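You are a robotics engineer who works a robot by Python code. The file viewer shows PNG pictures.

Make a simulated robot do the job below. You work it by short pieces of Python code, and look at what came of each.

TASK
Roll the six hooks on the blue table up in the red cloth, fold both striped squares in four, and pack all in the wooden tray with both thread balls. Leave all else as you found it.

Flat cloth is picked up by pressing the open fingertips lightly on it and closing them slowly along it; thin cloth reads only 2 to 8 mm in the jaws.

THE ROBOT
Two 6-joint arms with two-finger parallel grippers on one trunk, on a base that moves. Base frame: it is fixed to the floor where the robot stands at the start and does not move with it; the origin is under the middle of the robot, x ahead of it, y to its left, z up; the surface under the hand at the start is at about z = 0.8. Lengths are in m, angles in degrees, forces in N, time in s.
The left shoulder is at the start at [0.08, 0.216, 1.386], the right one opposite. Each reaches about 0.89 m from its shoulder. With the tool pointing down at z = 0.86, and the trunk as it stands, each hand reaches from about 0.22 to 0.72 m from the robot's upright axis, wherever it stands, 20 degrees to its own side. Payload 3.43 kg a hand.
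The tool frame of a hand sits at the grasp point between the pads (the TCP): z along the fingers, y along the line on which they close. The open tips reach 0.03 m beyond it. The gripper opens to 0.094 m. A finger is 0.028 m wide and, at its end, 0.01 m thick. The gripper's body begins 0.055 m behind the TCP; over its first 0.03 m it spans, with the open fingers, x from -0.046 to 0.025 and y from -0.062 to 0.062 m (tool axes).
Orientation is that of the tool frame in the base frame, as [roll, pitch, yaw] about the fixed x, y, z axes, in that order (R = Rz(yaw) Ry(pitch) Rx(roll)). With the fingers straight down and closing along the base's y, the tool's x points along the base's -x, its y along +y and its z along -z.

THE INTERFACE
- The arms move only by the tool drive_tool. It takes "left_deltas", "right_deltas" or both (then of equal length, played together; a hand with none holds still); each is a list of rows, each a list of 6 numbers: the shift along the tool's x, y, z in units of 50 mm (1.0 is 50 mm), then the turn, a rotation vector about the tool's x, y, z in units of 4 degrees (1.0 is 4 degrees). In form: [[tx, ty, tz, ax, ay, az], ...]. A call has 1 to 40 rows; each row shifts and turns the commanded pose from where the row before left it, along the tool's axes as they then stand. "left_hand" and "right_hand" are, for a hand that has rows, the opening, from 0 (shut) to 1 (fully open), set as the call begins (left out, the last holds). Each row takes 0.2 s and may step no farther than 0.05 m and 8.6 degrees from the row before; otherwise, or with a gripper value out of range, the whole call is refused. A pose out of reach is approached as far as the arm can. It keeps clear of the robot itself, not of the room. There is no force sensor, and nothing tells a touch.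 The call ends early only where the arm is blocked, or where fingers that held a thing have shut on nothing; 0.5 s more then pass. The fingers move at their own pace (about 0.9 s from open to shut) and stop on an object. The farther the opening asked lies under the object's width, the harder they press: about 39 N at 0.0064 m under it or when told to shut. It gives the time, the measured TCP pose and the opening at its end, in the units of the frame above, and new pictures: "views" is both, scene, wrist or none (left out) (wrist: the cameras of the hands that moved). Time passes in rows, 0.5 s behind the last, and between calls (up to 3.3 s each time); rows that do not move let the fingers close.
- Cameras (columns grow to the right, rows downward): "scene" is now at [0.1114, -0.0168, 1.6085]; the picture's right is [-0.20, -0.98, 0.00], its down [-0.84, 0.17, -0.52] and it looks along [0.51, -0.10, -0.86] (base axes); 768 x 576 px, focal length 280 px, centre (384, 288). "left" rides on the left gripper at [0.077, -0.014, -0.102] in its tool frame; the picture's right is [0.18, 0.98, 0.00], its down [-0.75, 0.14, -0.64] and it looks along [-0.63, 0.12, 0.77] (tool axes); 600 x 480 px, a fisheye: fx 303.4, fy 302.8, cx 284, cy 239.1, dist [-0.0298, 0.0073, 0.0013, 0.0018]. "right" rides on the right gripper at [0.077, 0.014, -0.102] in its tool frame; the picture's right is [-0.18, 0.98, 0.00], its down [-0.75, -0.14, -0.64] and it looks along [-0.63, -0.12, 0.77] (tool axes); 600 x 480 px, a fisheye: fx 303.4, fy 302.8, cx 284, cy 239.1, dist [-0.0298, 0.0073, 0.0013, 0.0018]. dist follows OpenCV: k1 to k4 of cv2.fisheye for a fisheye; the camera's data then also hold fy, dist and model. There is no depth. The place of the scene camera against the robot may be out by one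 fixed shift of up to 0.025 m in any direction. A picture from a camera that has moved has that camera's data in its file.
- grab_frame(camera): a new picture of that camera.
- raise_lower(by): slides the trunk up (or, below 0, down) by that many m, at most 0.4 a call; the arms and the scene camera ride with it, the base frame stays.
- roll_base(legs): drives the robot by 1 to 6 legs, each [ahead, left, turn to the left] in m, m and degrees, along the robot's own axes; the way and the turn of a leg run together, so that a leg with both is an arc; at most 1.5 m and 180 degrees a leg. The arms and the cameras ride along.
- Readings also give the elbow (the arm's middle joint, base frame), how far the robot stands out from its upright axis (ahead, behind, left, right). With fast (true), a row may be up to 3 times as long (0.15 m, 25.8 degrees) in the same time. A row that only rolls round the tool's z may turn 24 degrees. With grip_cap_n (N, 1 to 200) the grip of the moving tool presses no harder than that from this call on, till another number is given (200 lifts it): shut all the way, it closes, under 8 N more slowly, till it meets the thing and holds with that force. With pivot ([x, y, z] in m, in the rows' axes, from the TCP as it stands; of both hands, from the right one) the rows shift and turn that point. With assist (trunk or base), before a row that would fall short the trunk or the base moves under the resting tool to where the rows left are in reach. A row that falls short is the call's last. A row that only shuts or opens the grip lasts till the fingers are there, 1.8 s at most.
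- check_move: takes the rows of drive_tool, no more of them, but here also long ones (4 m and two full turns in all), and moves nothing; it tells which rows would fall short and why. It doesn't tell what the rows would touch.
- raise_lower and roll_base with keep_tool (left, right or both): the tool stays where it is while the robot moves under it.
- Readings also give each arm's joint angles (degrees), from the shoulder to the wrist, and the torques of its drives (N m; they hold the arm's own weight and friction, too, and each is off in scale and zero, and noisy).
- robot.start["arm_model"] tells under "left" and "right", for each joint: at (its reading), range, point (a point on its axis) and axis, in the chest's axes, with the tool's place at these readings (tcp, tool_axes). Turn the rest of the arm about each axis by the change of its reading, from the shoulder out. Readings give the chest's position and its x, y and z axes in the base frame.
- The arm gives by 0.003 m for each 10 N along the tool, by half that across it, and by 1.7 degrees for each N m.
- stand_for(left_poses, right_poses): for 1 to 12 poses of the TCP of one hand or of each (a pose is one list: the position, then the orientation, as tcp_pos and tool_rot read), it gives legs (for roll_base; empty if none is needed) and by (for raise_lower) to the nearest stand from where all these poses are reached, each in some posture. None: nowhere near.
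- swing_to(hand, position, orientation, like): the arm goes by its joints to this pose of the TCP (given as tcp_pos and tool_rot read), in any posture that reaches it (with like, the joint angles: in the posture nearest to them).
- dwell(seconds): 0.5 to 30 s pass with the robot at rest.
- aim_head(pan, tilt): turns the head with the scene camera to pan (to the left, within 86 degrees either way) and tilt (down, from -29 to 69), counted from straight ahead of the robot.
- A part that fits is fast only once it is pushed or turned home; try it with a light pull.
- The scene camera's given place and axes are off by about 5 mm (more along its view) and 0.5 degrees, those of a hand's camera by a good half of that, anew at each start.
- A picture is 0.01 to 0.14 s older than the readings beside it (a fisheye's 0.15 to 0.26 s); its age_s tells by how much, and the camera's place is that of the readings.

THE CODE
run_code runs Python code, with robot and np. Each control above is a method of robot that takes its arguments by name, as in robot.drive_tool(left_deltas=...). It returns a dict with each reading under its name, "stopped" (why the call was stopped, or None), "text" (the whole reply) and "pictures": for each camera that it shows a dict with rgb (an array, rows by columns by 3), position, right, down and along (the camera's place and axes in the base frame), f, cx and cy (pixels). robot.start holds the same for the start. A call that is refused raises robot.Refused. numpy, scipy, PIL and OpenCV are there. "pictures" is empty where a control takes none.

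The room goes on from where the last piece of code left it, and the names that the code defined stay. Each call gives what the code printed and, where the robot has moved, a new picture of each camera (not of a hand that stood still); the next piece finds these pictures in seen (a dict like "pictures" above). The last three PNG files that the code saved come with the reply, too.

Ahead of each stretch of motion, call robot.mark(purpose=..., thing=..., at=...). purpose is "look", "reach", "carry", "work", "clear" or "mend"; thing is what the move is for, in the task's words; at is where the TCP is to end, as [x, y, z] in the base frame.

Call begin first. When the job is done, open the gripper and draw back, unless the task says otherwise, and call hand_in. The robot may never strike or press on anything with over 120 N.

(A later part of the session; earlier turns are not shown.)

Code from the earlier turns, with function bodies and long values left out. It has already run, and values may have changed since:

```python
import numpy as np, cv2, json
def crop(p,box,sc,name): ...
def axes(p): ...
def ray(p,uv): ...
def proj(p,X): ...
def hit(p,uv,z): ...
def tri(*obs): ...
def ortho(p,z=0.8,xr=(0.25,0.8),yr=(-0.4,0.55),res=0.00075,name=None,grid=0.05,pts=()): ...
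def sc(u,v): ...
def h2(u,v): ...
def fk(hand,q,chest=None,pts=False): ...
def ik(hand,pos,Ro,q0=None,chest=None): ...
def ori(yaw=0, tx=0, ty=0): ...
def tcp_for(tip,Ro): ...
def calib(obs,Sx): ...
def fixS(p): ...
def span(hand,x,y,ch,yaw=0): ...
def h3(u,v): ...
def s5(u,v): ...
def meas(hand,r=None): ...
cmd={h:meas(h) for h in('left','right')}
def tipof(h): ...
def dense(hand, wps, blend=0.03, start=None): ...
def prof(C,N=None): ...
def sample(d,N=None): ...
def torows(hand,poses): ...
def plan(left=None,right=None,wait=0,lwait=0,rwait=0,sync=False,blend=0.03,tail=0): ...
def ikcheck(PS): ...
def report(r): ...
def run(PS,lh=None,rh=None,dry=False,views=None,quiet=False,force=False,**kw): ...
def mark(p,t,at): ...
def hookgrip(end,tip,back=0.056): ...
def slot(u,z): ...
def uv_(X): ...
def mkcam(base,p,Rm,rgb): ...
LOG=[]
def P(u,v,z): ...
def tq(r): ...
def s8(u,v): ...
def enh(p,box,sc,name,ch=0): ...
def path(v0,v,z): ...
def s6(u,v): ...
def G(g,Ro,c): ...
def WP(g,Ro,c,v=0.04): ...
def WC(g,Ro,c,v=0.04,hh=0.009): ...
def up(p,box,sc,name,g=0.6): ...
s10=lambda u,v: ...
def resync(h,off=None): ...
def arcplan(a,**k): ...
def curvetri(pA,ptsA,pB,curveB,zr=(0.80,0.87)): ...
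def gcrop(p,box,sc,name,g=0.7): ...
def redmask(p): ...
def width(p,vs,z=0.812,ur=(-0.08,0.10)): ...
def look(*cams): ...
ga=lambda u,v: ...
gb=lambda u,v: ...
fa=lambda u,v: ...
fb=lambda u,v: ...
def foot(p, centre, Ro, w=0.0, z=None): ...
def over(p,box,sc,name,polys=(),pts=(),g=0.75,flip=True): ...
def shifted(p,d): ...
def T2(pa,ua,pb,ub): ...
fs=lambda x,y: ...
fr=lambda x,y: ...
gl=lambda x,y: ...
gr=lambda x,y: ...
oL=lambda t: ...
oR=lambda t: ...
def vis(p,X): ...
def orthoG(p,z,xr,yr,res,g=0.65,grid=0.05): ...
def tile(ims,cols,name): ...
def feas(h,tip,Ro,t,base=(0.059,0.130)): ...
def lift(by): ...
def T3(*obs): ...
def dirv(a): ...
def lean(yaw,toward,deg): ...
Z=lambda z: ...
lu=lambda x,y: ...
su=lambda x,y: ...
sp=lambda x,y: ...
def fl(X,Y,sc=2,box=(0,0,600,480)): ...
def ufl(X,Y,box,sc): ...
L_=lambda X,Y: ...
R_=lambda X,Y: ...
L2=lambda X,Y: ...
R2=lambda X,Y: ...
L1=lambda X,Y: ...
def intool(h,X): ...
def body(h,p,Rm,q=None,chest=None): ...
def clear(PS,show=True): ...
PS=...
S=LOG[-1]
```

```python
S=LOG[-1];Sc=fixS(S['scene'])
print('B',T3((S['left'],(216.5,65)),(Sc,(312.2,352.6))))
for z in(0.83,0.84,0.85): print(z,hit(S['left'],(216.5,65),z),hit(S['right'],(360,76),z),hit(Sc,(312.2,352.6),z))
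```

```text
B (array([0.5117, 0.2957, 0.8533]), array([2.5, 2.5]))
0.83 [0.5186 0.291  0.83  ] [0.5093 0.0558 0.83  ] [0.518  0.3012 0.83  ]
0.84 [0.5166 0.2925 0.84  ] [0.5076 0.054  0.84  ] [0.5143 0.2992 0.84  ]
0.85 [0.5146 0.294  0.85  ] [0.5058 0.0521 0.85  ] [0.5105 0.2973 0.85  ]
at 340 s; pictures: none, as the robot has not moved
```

```python
yL,yR=0.271,0.062
def both(pts,yl=None,yr=None):
    yl=yL if yl is None else yl; yr=yR if yr is None else yr
    return dict(left=[([x,yl,z],ori(-90,t,0),v) for x,z,t,v in pts],right=[([x,yr,z],ori(90,t,0),v) for x,z,t,v in pts])
mark('work','dark striped square',[0.60,yL,0.912])
PS=plan(**both([(0.478,1.04,-20,0.02),(0.525,0.995,-15,0.02),(0.60,0.915,-12,0.02)]),sync=True,tail=1,blend=0.02)
run(PS)
def shots(box=(230,200,500,470)):
    look('scene','left','right'); S=LOG[-1]
    crop(S['scene'],box,4,'s.png'); up(S['left'],(0,0,600,300),2.4,'l.png'); up(S['right'],(0,0,600,300),2.4,'r.png'); return S
S=shots()
```

```text
13 rows
left tip [0.5998 0.2715 0.9156] err mm [-0.2  0.4  0.7] deg 0.2 w 0.002 q [-10.3, 10.0, 0.0, 85.0, -2.3, -83.3, -79.5]
right tip [0.5997 0.0621 0.915 ] err mm [-0.4  0.  -0. ] deg 0.3 w 0.0017 q [-19.6, 13.0, 0.0, 80.9, -3.8, -82.3, -70.5]
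t 343.4 stopped None chest [0.0588, 0.13, 1.505]
at 343 s; pictures: scene, right, left, s.png, l.png, r.png
```

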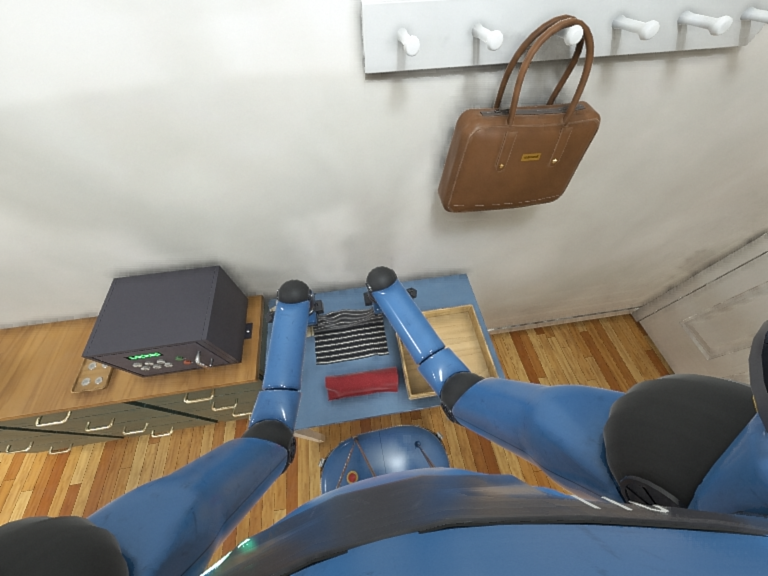

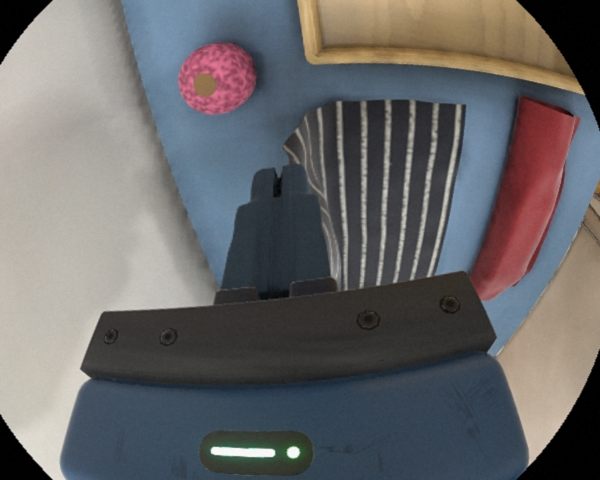

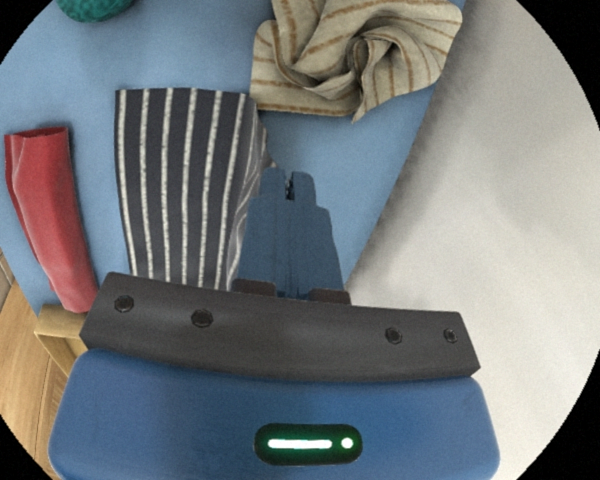

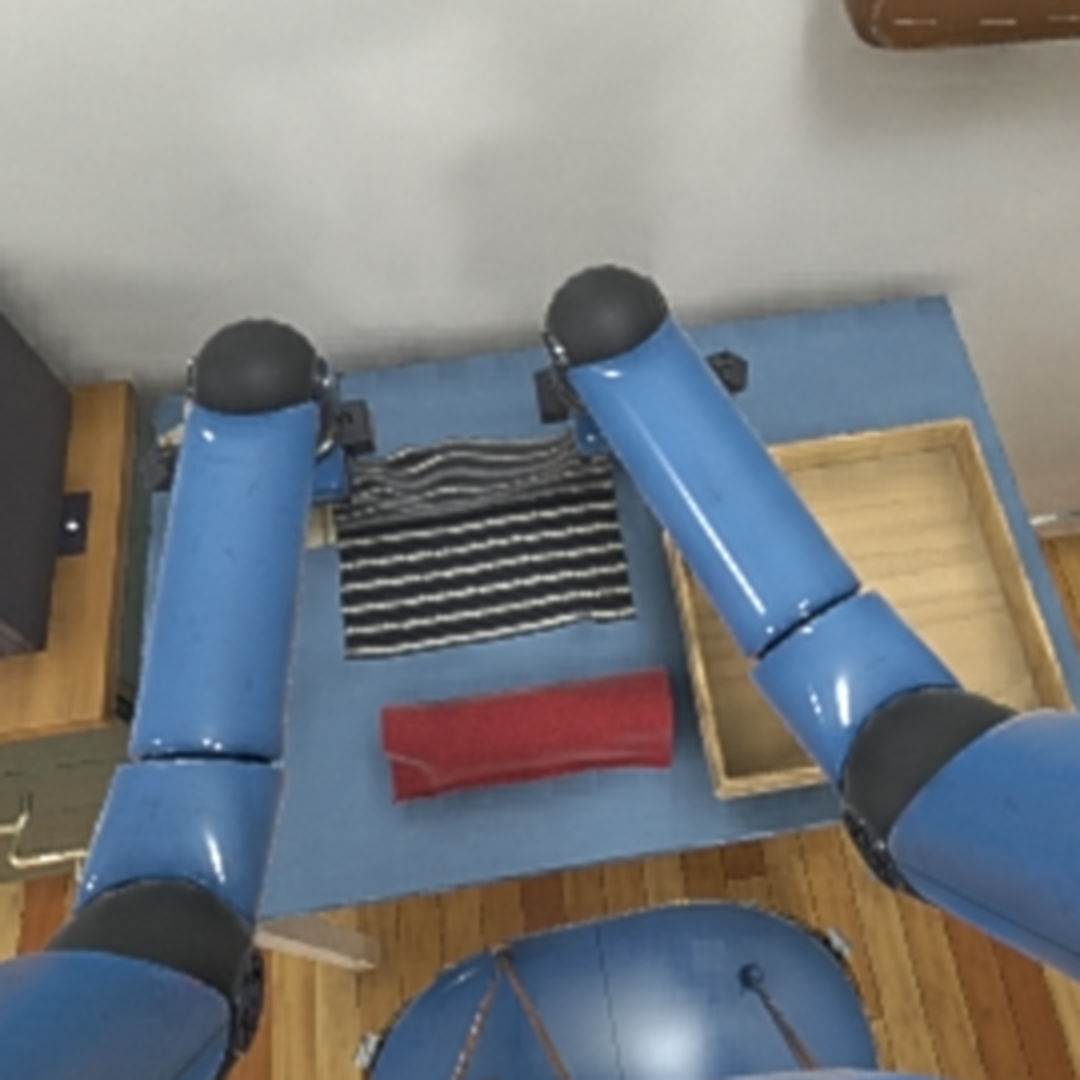

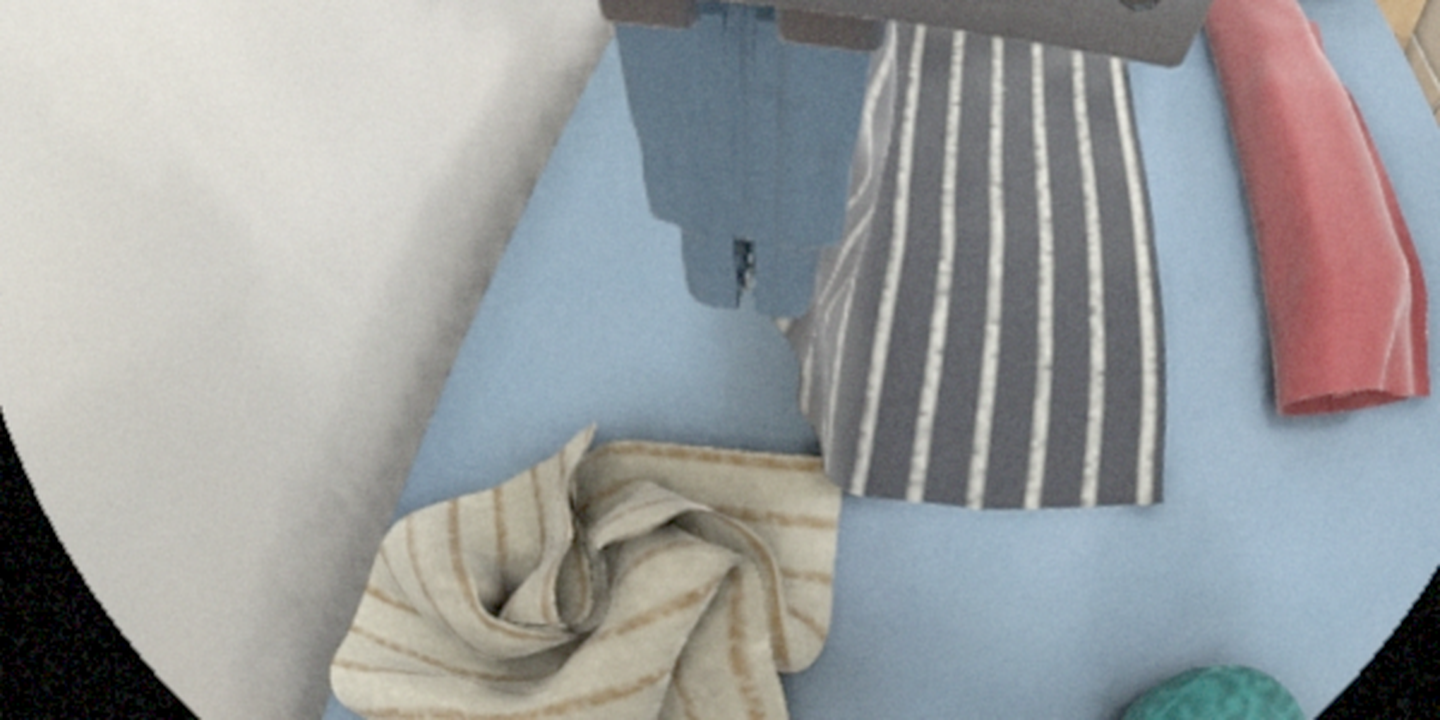

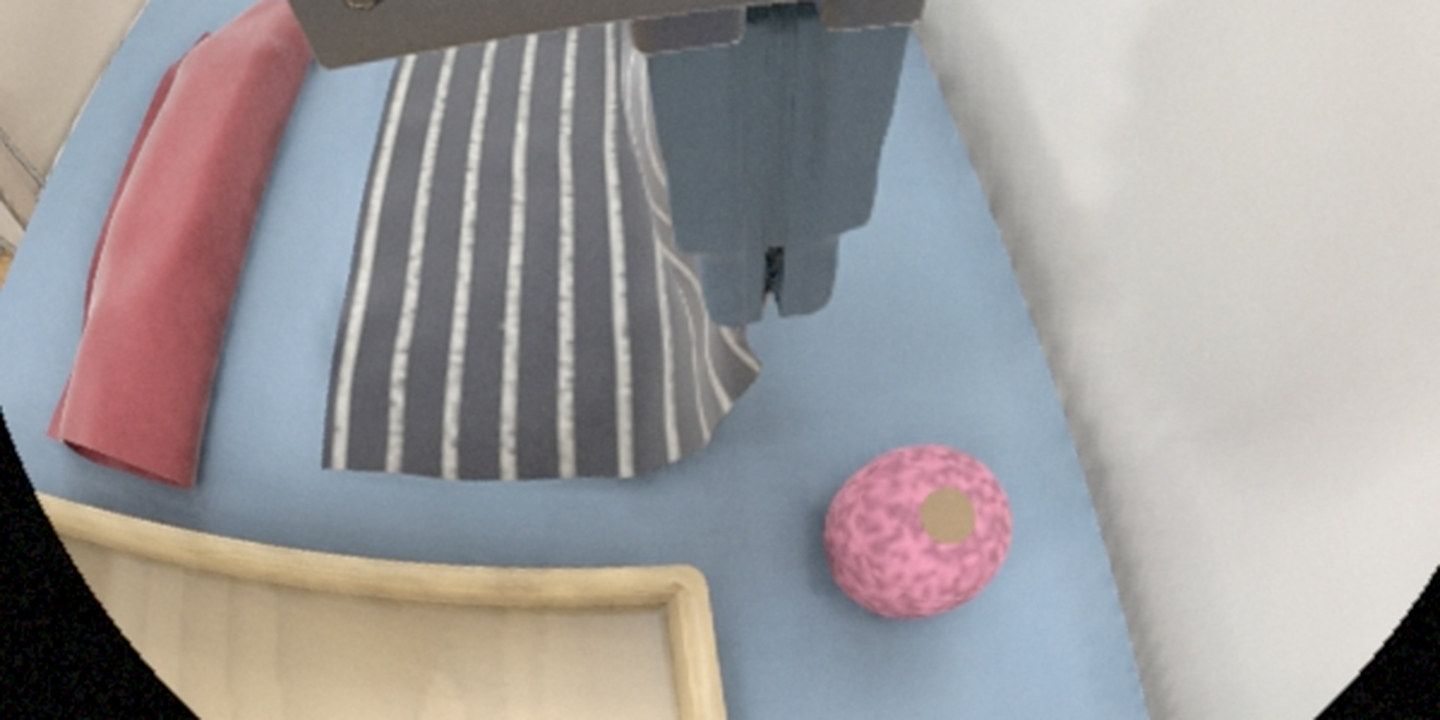

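```python
bx=(0,0,600,300)
Lp=lambda X,Y,z=0.802:hit(S['left'],ufl(X,Y,bx,2.4),z)
Rp=lambda X,Y,z=0.802:hit(S['right'],ufl(X,Y,bx,2.4),z)
print('B',Lp(1163,502),[Lp(*p)[:2] for p in [(1145,504),(1090,506),(1032,509),(975,508),(915,501),(857,494)]])
print('D',Rp(323,468),[Rp(*p)[:2] for p in [(340,469),(395,472),(450,478),(508,479),(567,478),(626,477)]])
print('hem',Lp(1130,62),Lp(1160,280),Rp(397,58),Rp(343,280))
print('beige D',Lp(838,458),'tray',Rp(700,568,0.853),Rp(100,512,0.853))
ortho(fixS(S['scene']),z=0.802,xr=(0.33,0.72),yr=(-0.02,0.38),res=0.0004,name='s.png')
```

```text
B [0.4821 0.2941 0.802 ] [array([0.4886, 0.2945]), array([0.5079, 0.2945]), array([0.5276, 0.2954]), array([0.5465, 0.2954]), array([0.5664, 0.2939]), array([0.5858, 0.293 ])]
D [0.4717 0.0513 0.802 ] [array([0.4781, 0.0513]), array([0.4981, 0.0512]), array([0.5174, 0.0496]), array([0.5371, 0.0493]), array([0.5568, 0.0492]), array([0.5764, 0.0485])]
hem [0.4727 0.0865 0.802 ] [0.4776 0.2076 0.802 ] [0.4775 0.2511 0.802 ] [0.4726 0.1262 0.802 ]
beige D [0.594  0.2806 0.802 ] tray [0.5878 0.0081 0.853 ] [0.4169 0.0155 0.853 ]
at 343 s; pictures: s.png
```

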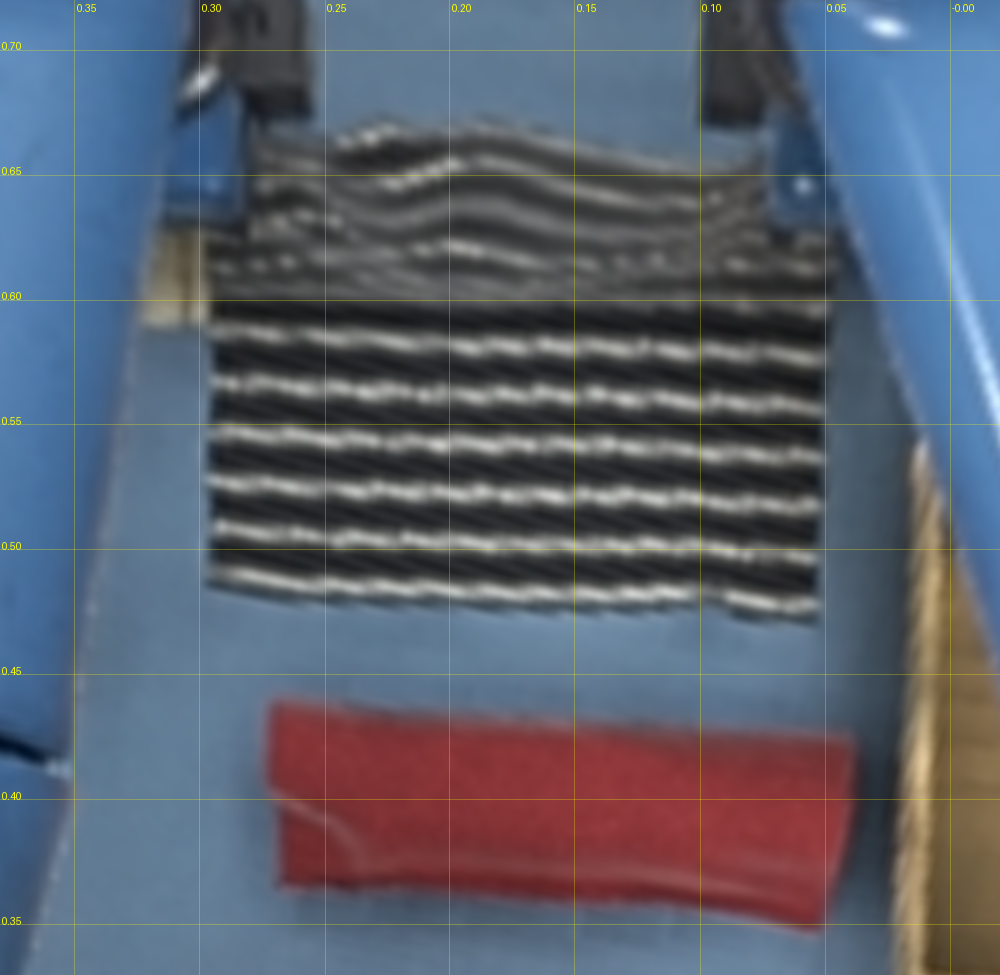

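```python
mark('work','dark striped square',[0.505,0.278,0.825])
PS=plan(left=[([0.555,0.275,0.888],ori(-92,-24,0),0.018),([0.507,0.278,0.828],ori(-92,-35,0),0.014)],
        right=[([0.549,0.062,0.888],ori(88,-24,0),0.018),([0.497,0.062,0.828],ori(88,-35,0),0.014)],sync=True,tail=1,blend=0.03)
run(PS)
S=shots()
```

```text
11 rows
left tip [0.5073 0.2785 0.8286] err mm [0.3 0.5 0.6] deg 0.2 w 0.002 q [-16.1, -14.1, 0.0, 88.1, -14.1, -41.0, -67.7]
right tip [0.4966 0.0628 0.8274] err mm [-0.5  0.7 -0.7] deg 0.3 w 0.0017 q [-33.6, -10.4, 0.0, 84.6, -25.6, -46.7, -41.2]
t 345.8 stopped None chest [0.0596, 0.1301, 1.505]
at 346 s; pictures: scene, right, left, s.png, l.png, r.png
```

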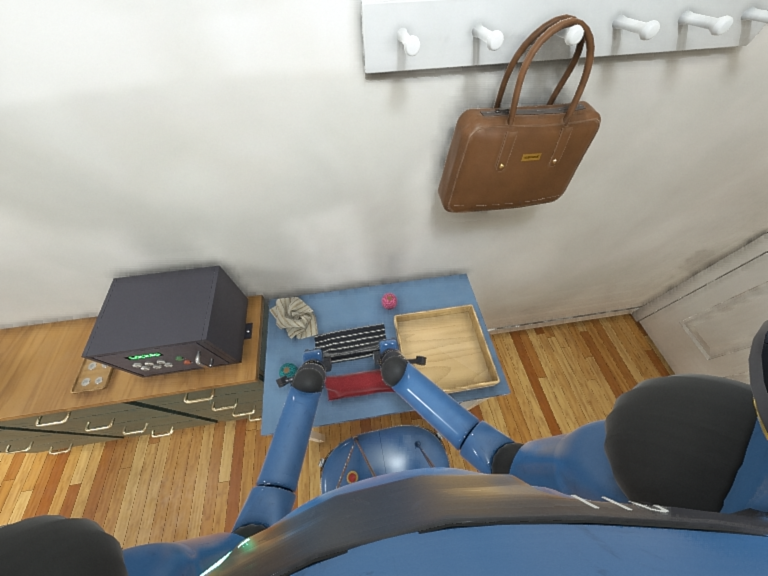

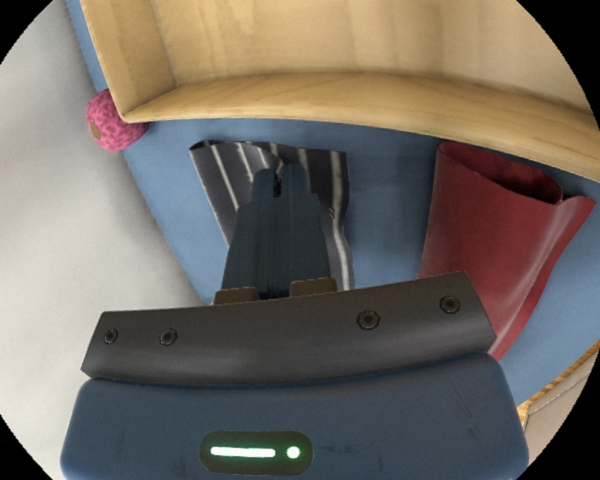

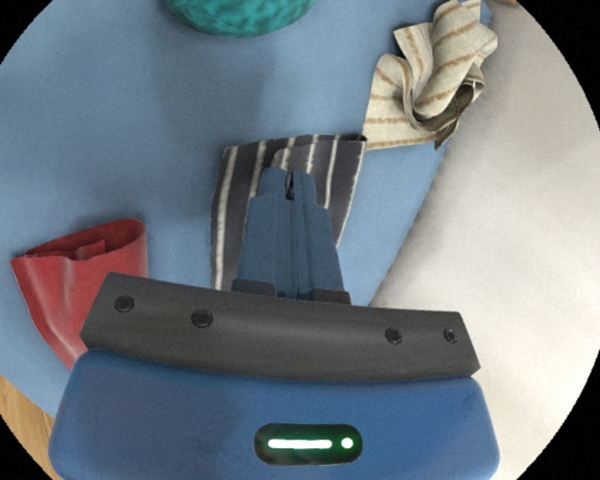

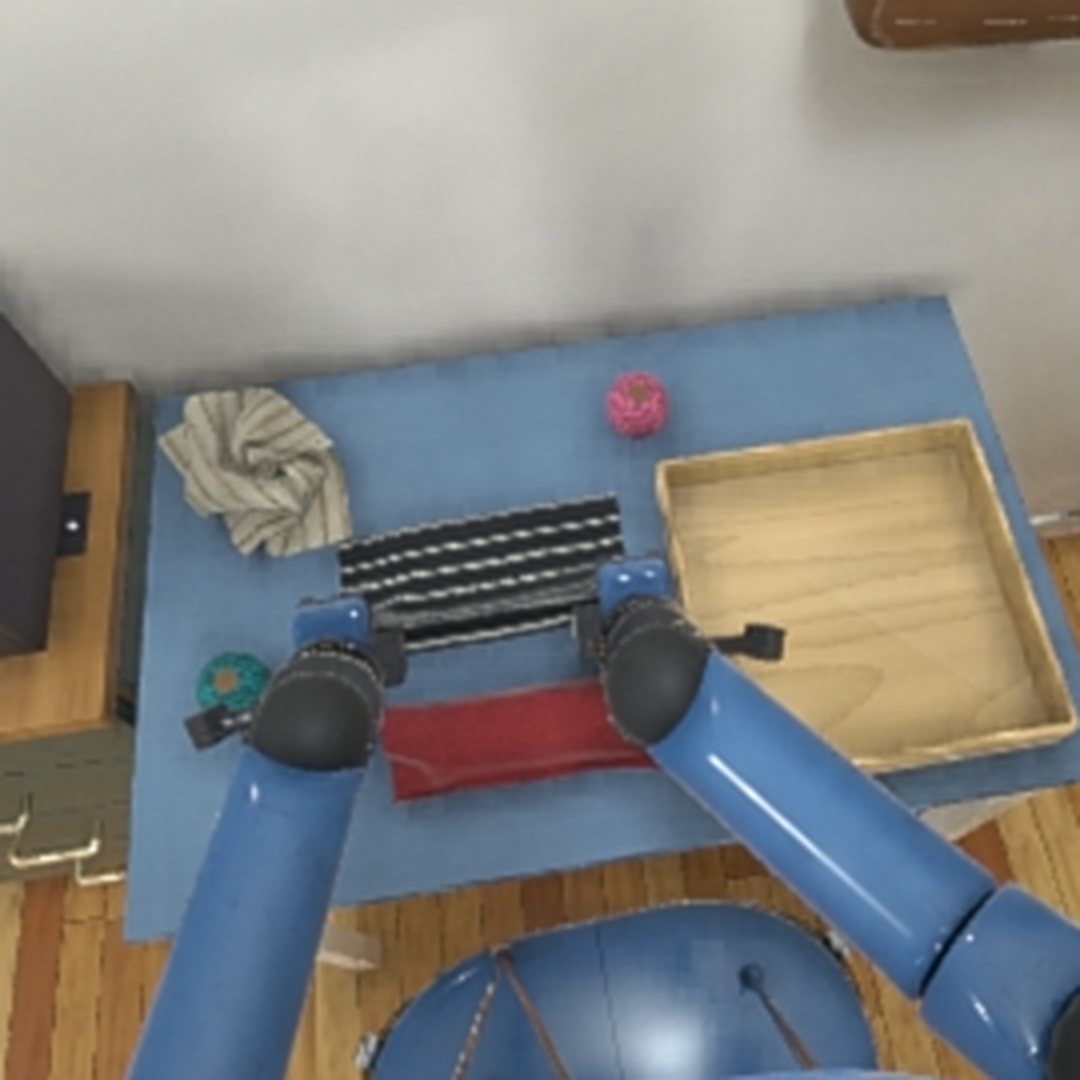

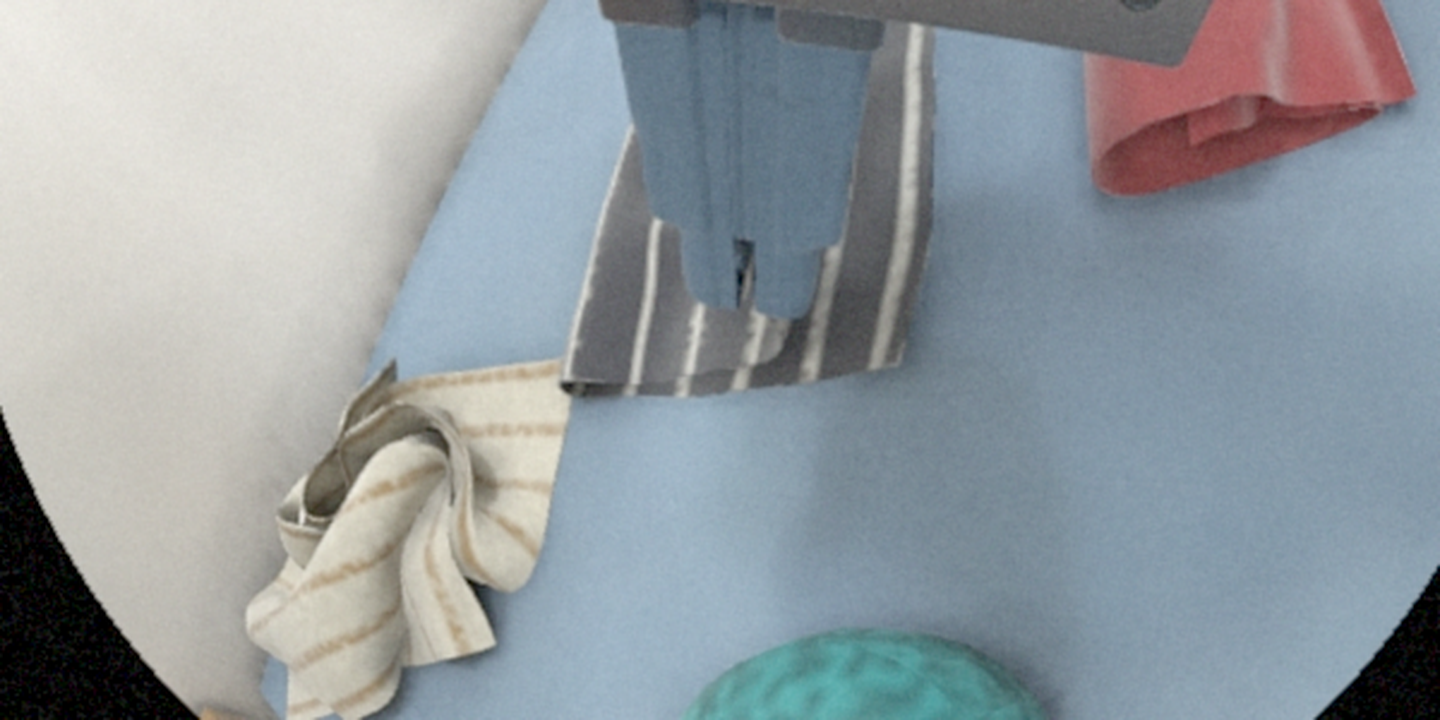

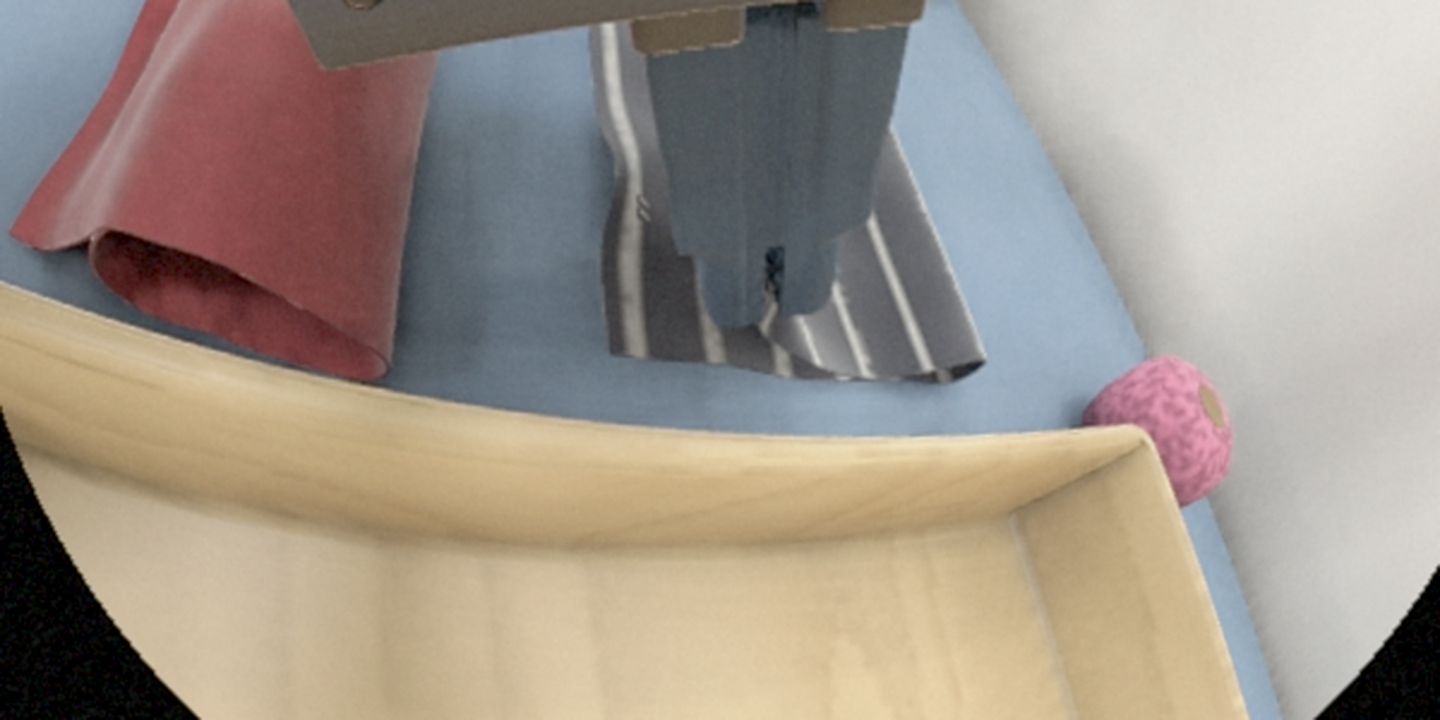

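```python
print('B',Lp(902,364),'bottom stripes',[Lp(*p)[:2] for p in [(877,368),(810,381),(740,389),(683,395),(630,394)]])
print('crease L',Lp(561,386,0.806),'top stripes',[Lp(*p)[:2] for p in [(568,378,0.811),(635,380,0.807),(690,372,0.806),(752,365,0.808)]])
print('D',Rp(610,352),'bottom stripes',[Rp(*p)[:2] for p in [(635,357),(716,361),(785,374)]])
print('crease R',Rp(985,363,0.806),'top stripes',[Rp(*p)[:2] for p in [(926,371,0.808),(868,375,0.806),(817,364,0.808)]])
up(S['left'],(200,115,390,225),7,'l.png'); up(S['right'],(175,120,365,230),7,'r.png')
```

```text
B [0.4857 0.2945 0.802 ] bottom stripes [array([0.4916, 0.2946]), array([0.5084, 0.2956]), array([0.5281, 0.2957]), array([0.5462, 0.2959]), array([0.566 , 0.2945])]
crease L [0.5921 0.2925 0.806 ] top stripes [array([0.5831, 0.2926]), array([0.5598, 0.2928]), array([0.5417, 0.2915]), array([0.5209, 0.2926])]
D [0.4731 0.0518 0.802 ] bottom stripes [array([0.479 , 0.0513]), array([0.5001, 0.0521]), array([0.5198, 0.0499])]
crease R [0.6002 0.0534 0.806 ] top stripes [array([0.5662, 0.0491]), array([0.5443, 0.0485]), array([0.5253, 0.05  ])]
at 346 s; pictures: l.png, r.png
```

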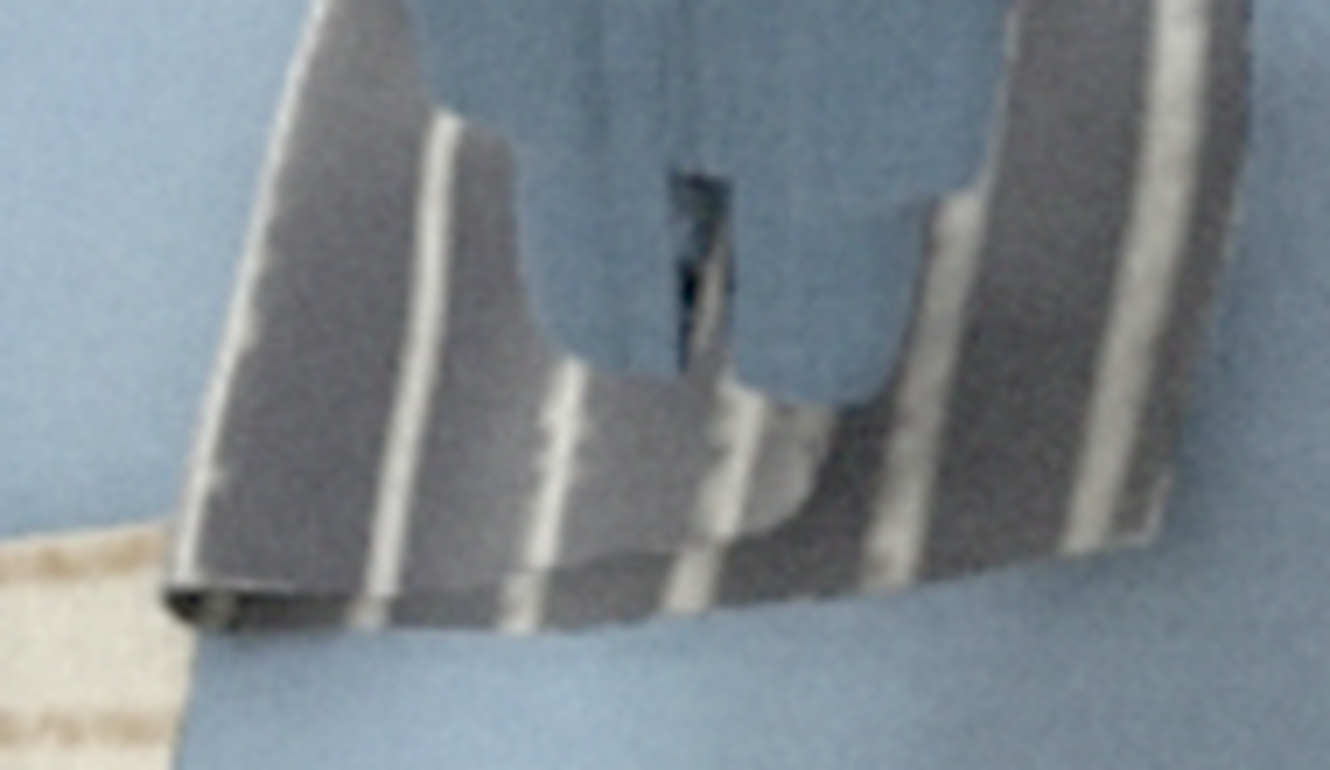

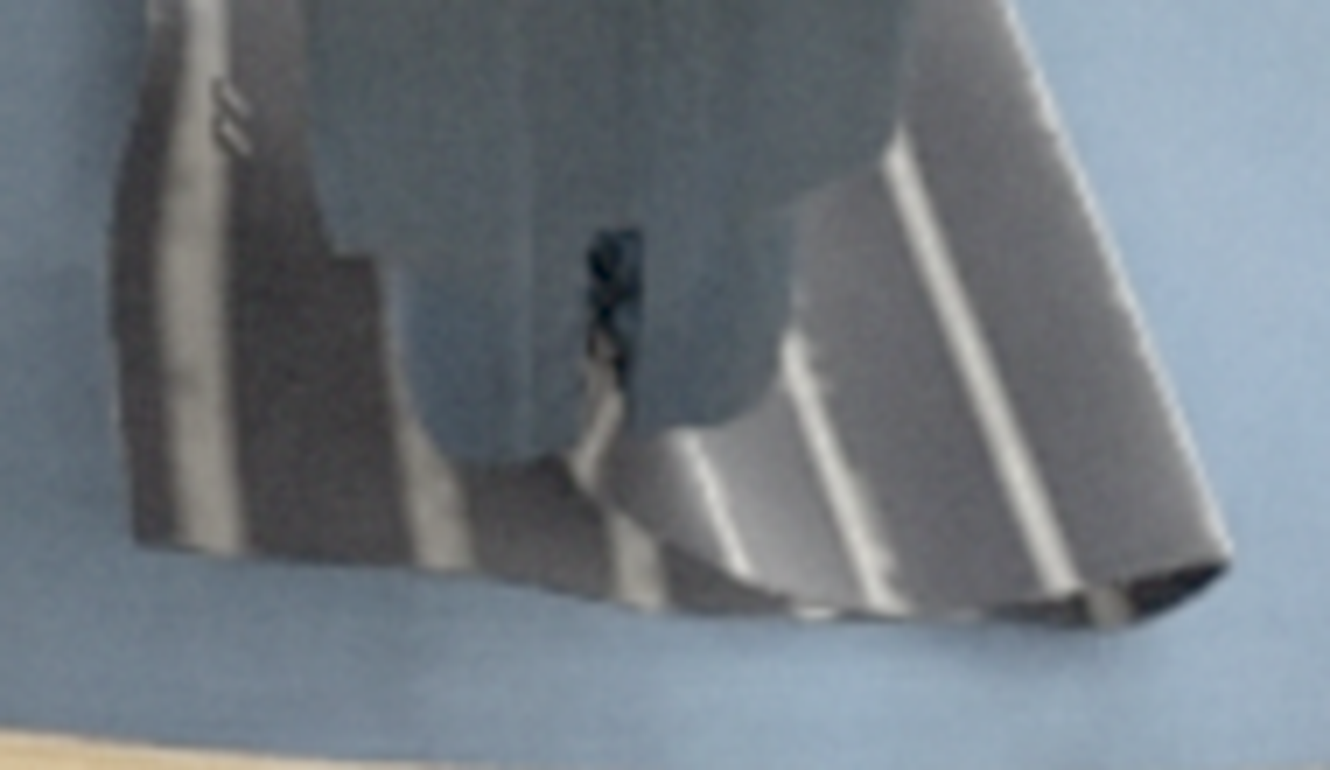

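```python
ortho(fixS(S['scene']),z=0.806,xr=(0.43,0.66),yr=(0.0,0.35),res=0.0003,name='s.png',grid=0.025)
ortho(S['left'],z=0.806,xr=(0.46,0.63),yr=(0.10,0.32),res=0.00022,name='l.png',grid=0.025)
ortho(S['right'],z=0.806,xr=(0.46,0.63),yr=(0.03,0.25),res=0.00022,name='r.png',grid=0.025)
```

```text
at 346 s; pictures: s.png, l.png, r.png
```

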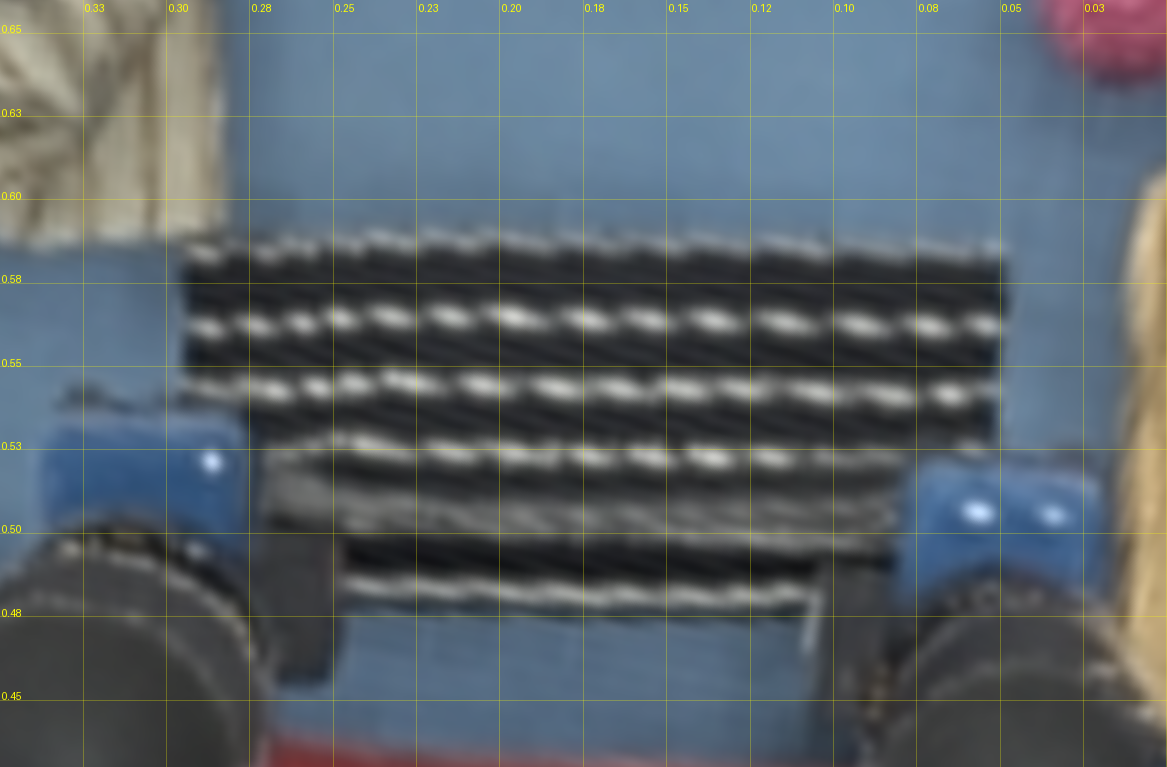

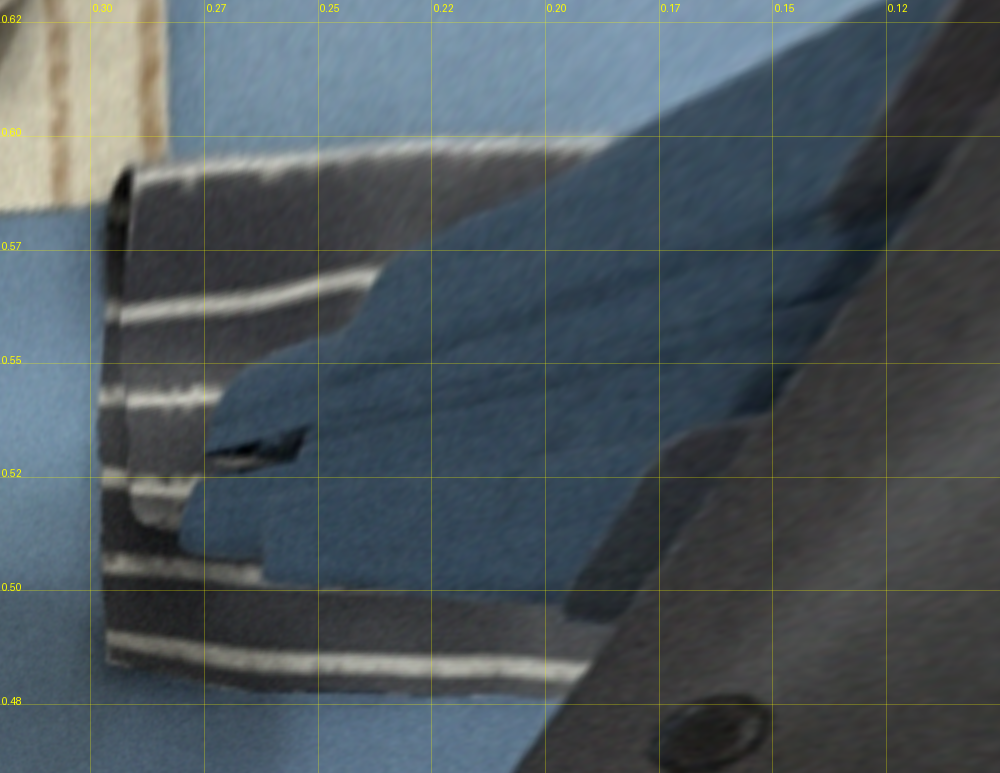

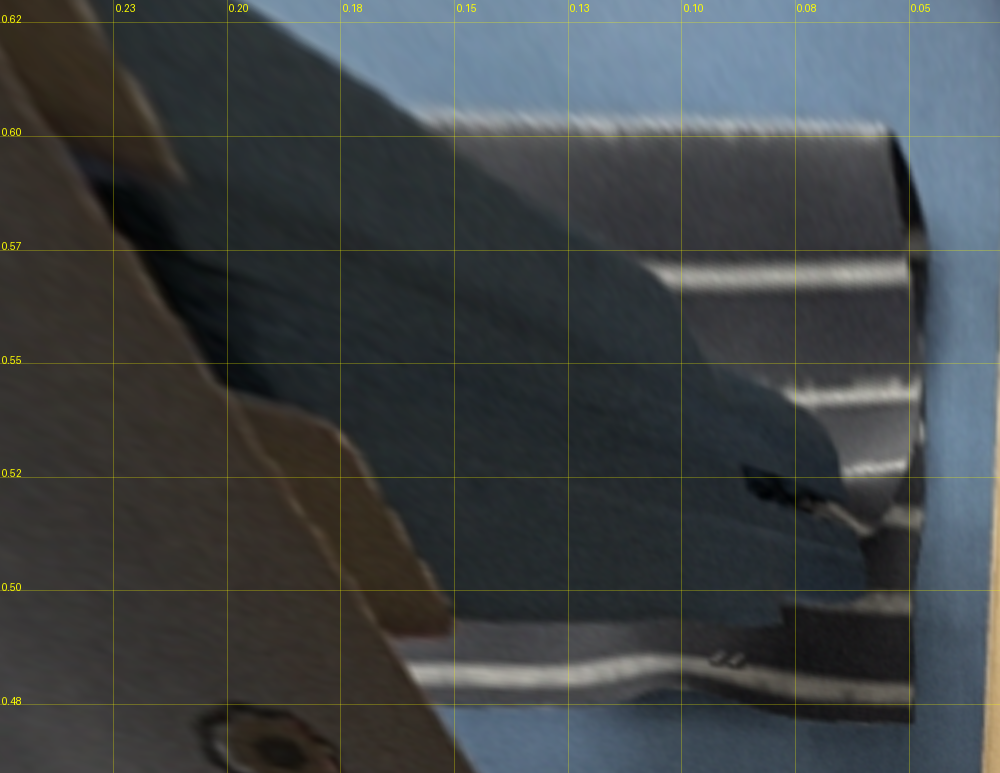

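```python
mark('mend','dark striped square',[0.51,0.278,0.822])
def two(pts,dx=0.010,yl=0.278,yr=0.062,yaw=-2):
    return dict(left=[([x+dx/2,yl,z],ori(-90+yaw,t,0),v) for x,z,t,v in pts],right=[([x-dx/2,yr,z],ori(90+yaw,t,0),v) for x,z,t,v in pts])
P1=plan(**two([(0.56,0.878,-28,0.025),(0.632,0.888,-22,0.02),(0.565,0.858,-33,0.016),(0.512,0.826,-35,0.014)]),sync=True,tail=1,blend=0.012)
run(P1)
S=shots()
up(S['left'],(200,115,390,225),7,'l.png'); up(S['right'],(175,120,365,230),7,'r.png')
ortho(fixS(S['scene']),z=0.806,xr=(0.43,0.66),yr=(0.0,0.35),res=0.0003,name='s.png',grid=0.025)
```

```text
18 rows
left tip [0.5174 0.2787 0.8264] err mm [0.3 0.8 0.3] deg 0.3 w 0.002 q [-15.3, -12.6, 0.0, 86.3, -13.3, -40.2, -69.0]
right tip [0.5075 0.0623 0.8257] err mm [ 0.5  0.2 -0.3] deg 0.3 w 0.0017 q [-32.2, -8.9, 0.0, 82.9, -24.8, -46.0, -42.9]
t 349.9 stopped None chest [0.0595, 0.13, 1.505]
at 350 s; pictures: scene, right, left, l.png, r.png, s.png
```

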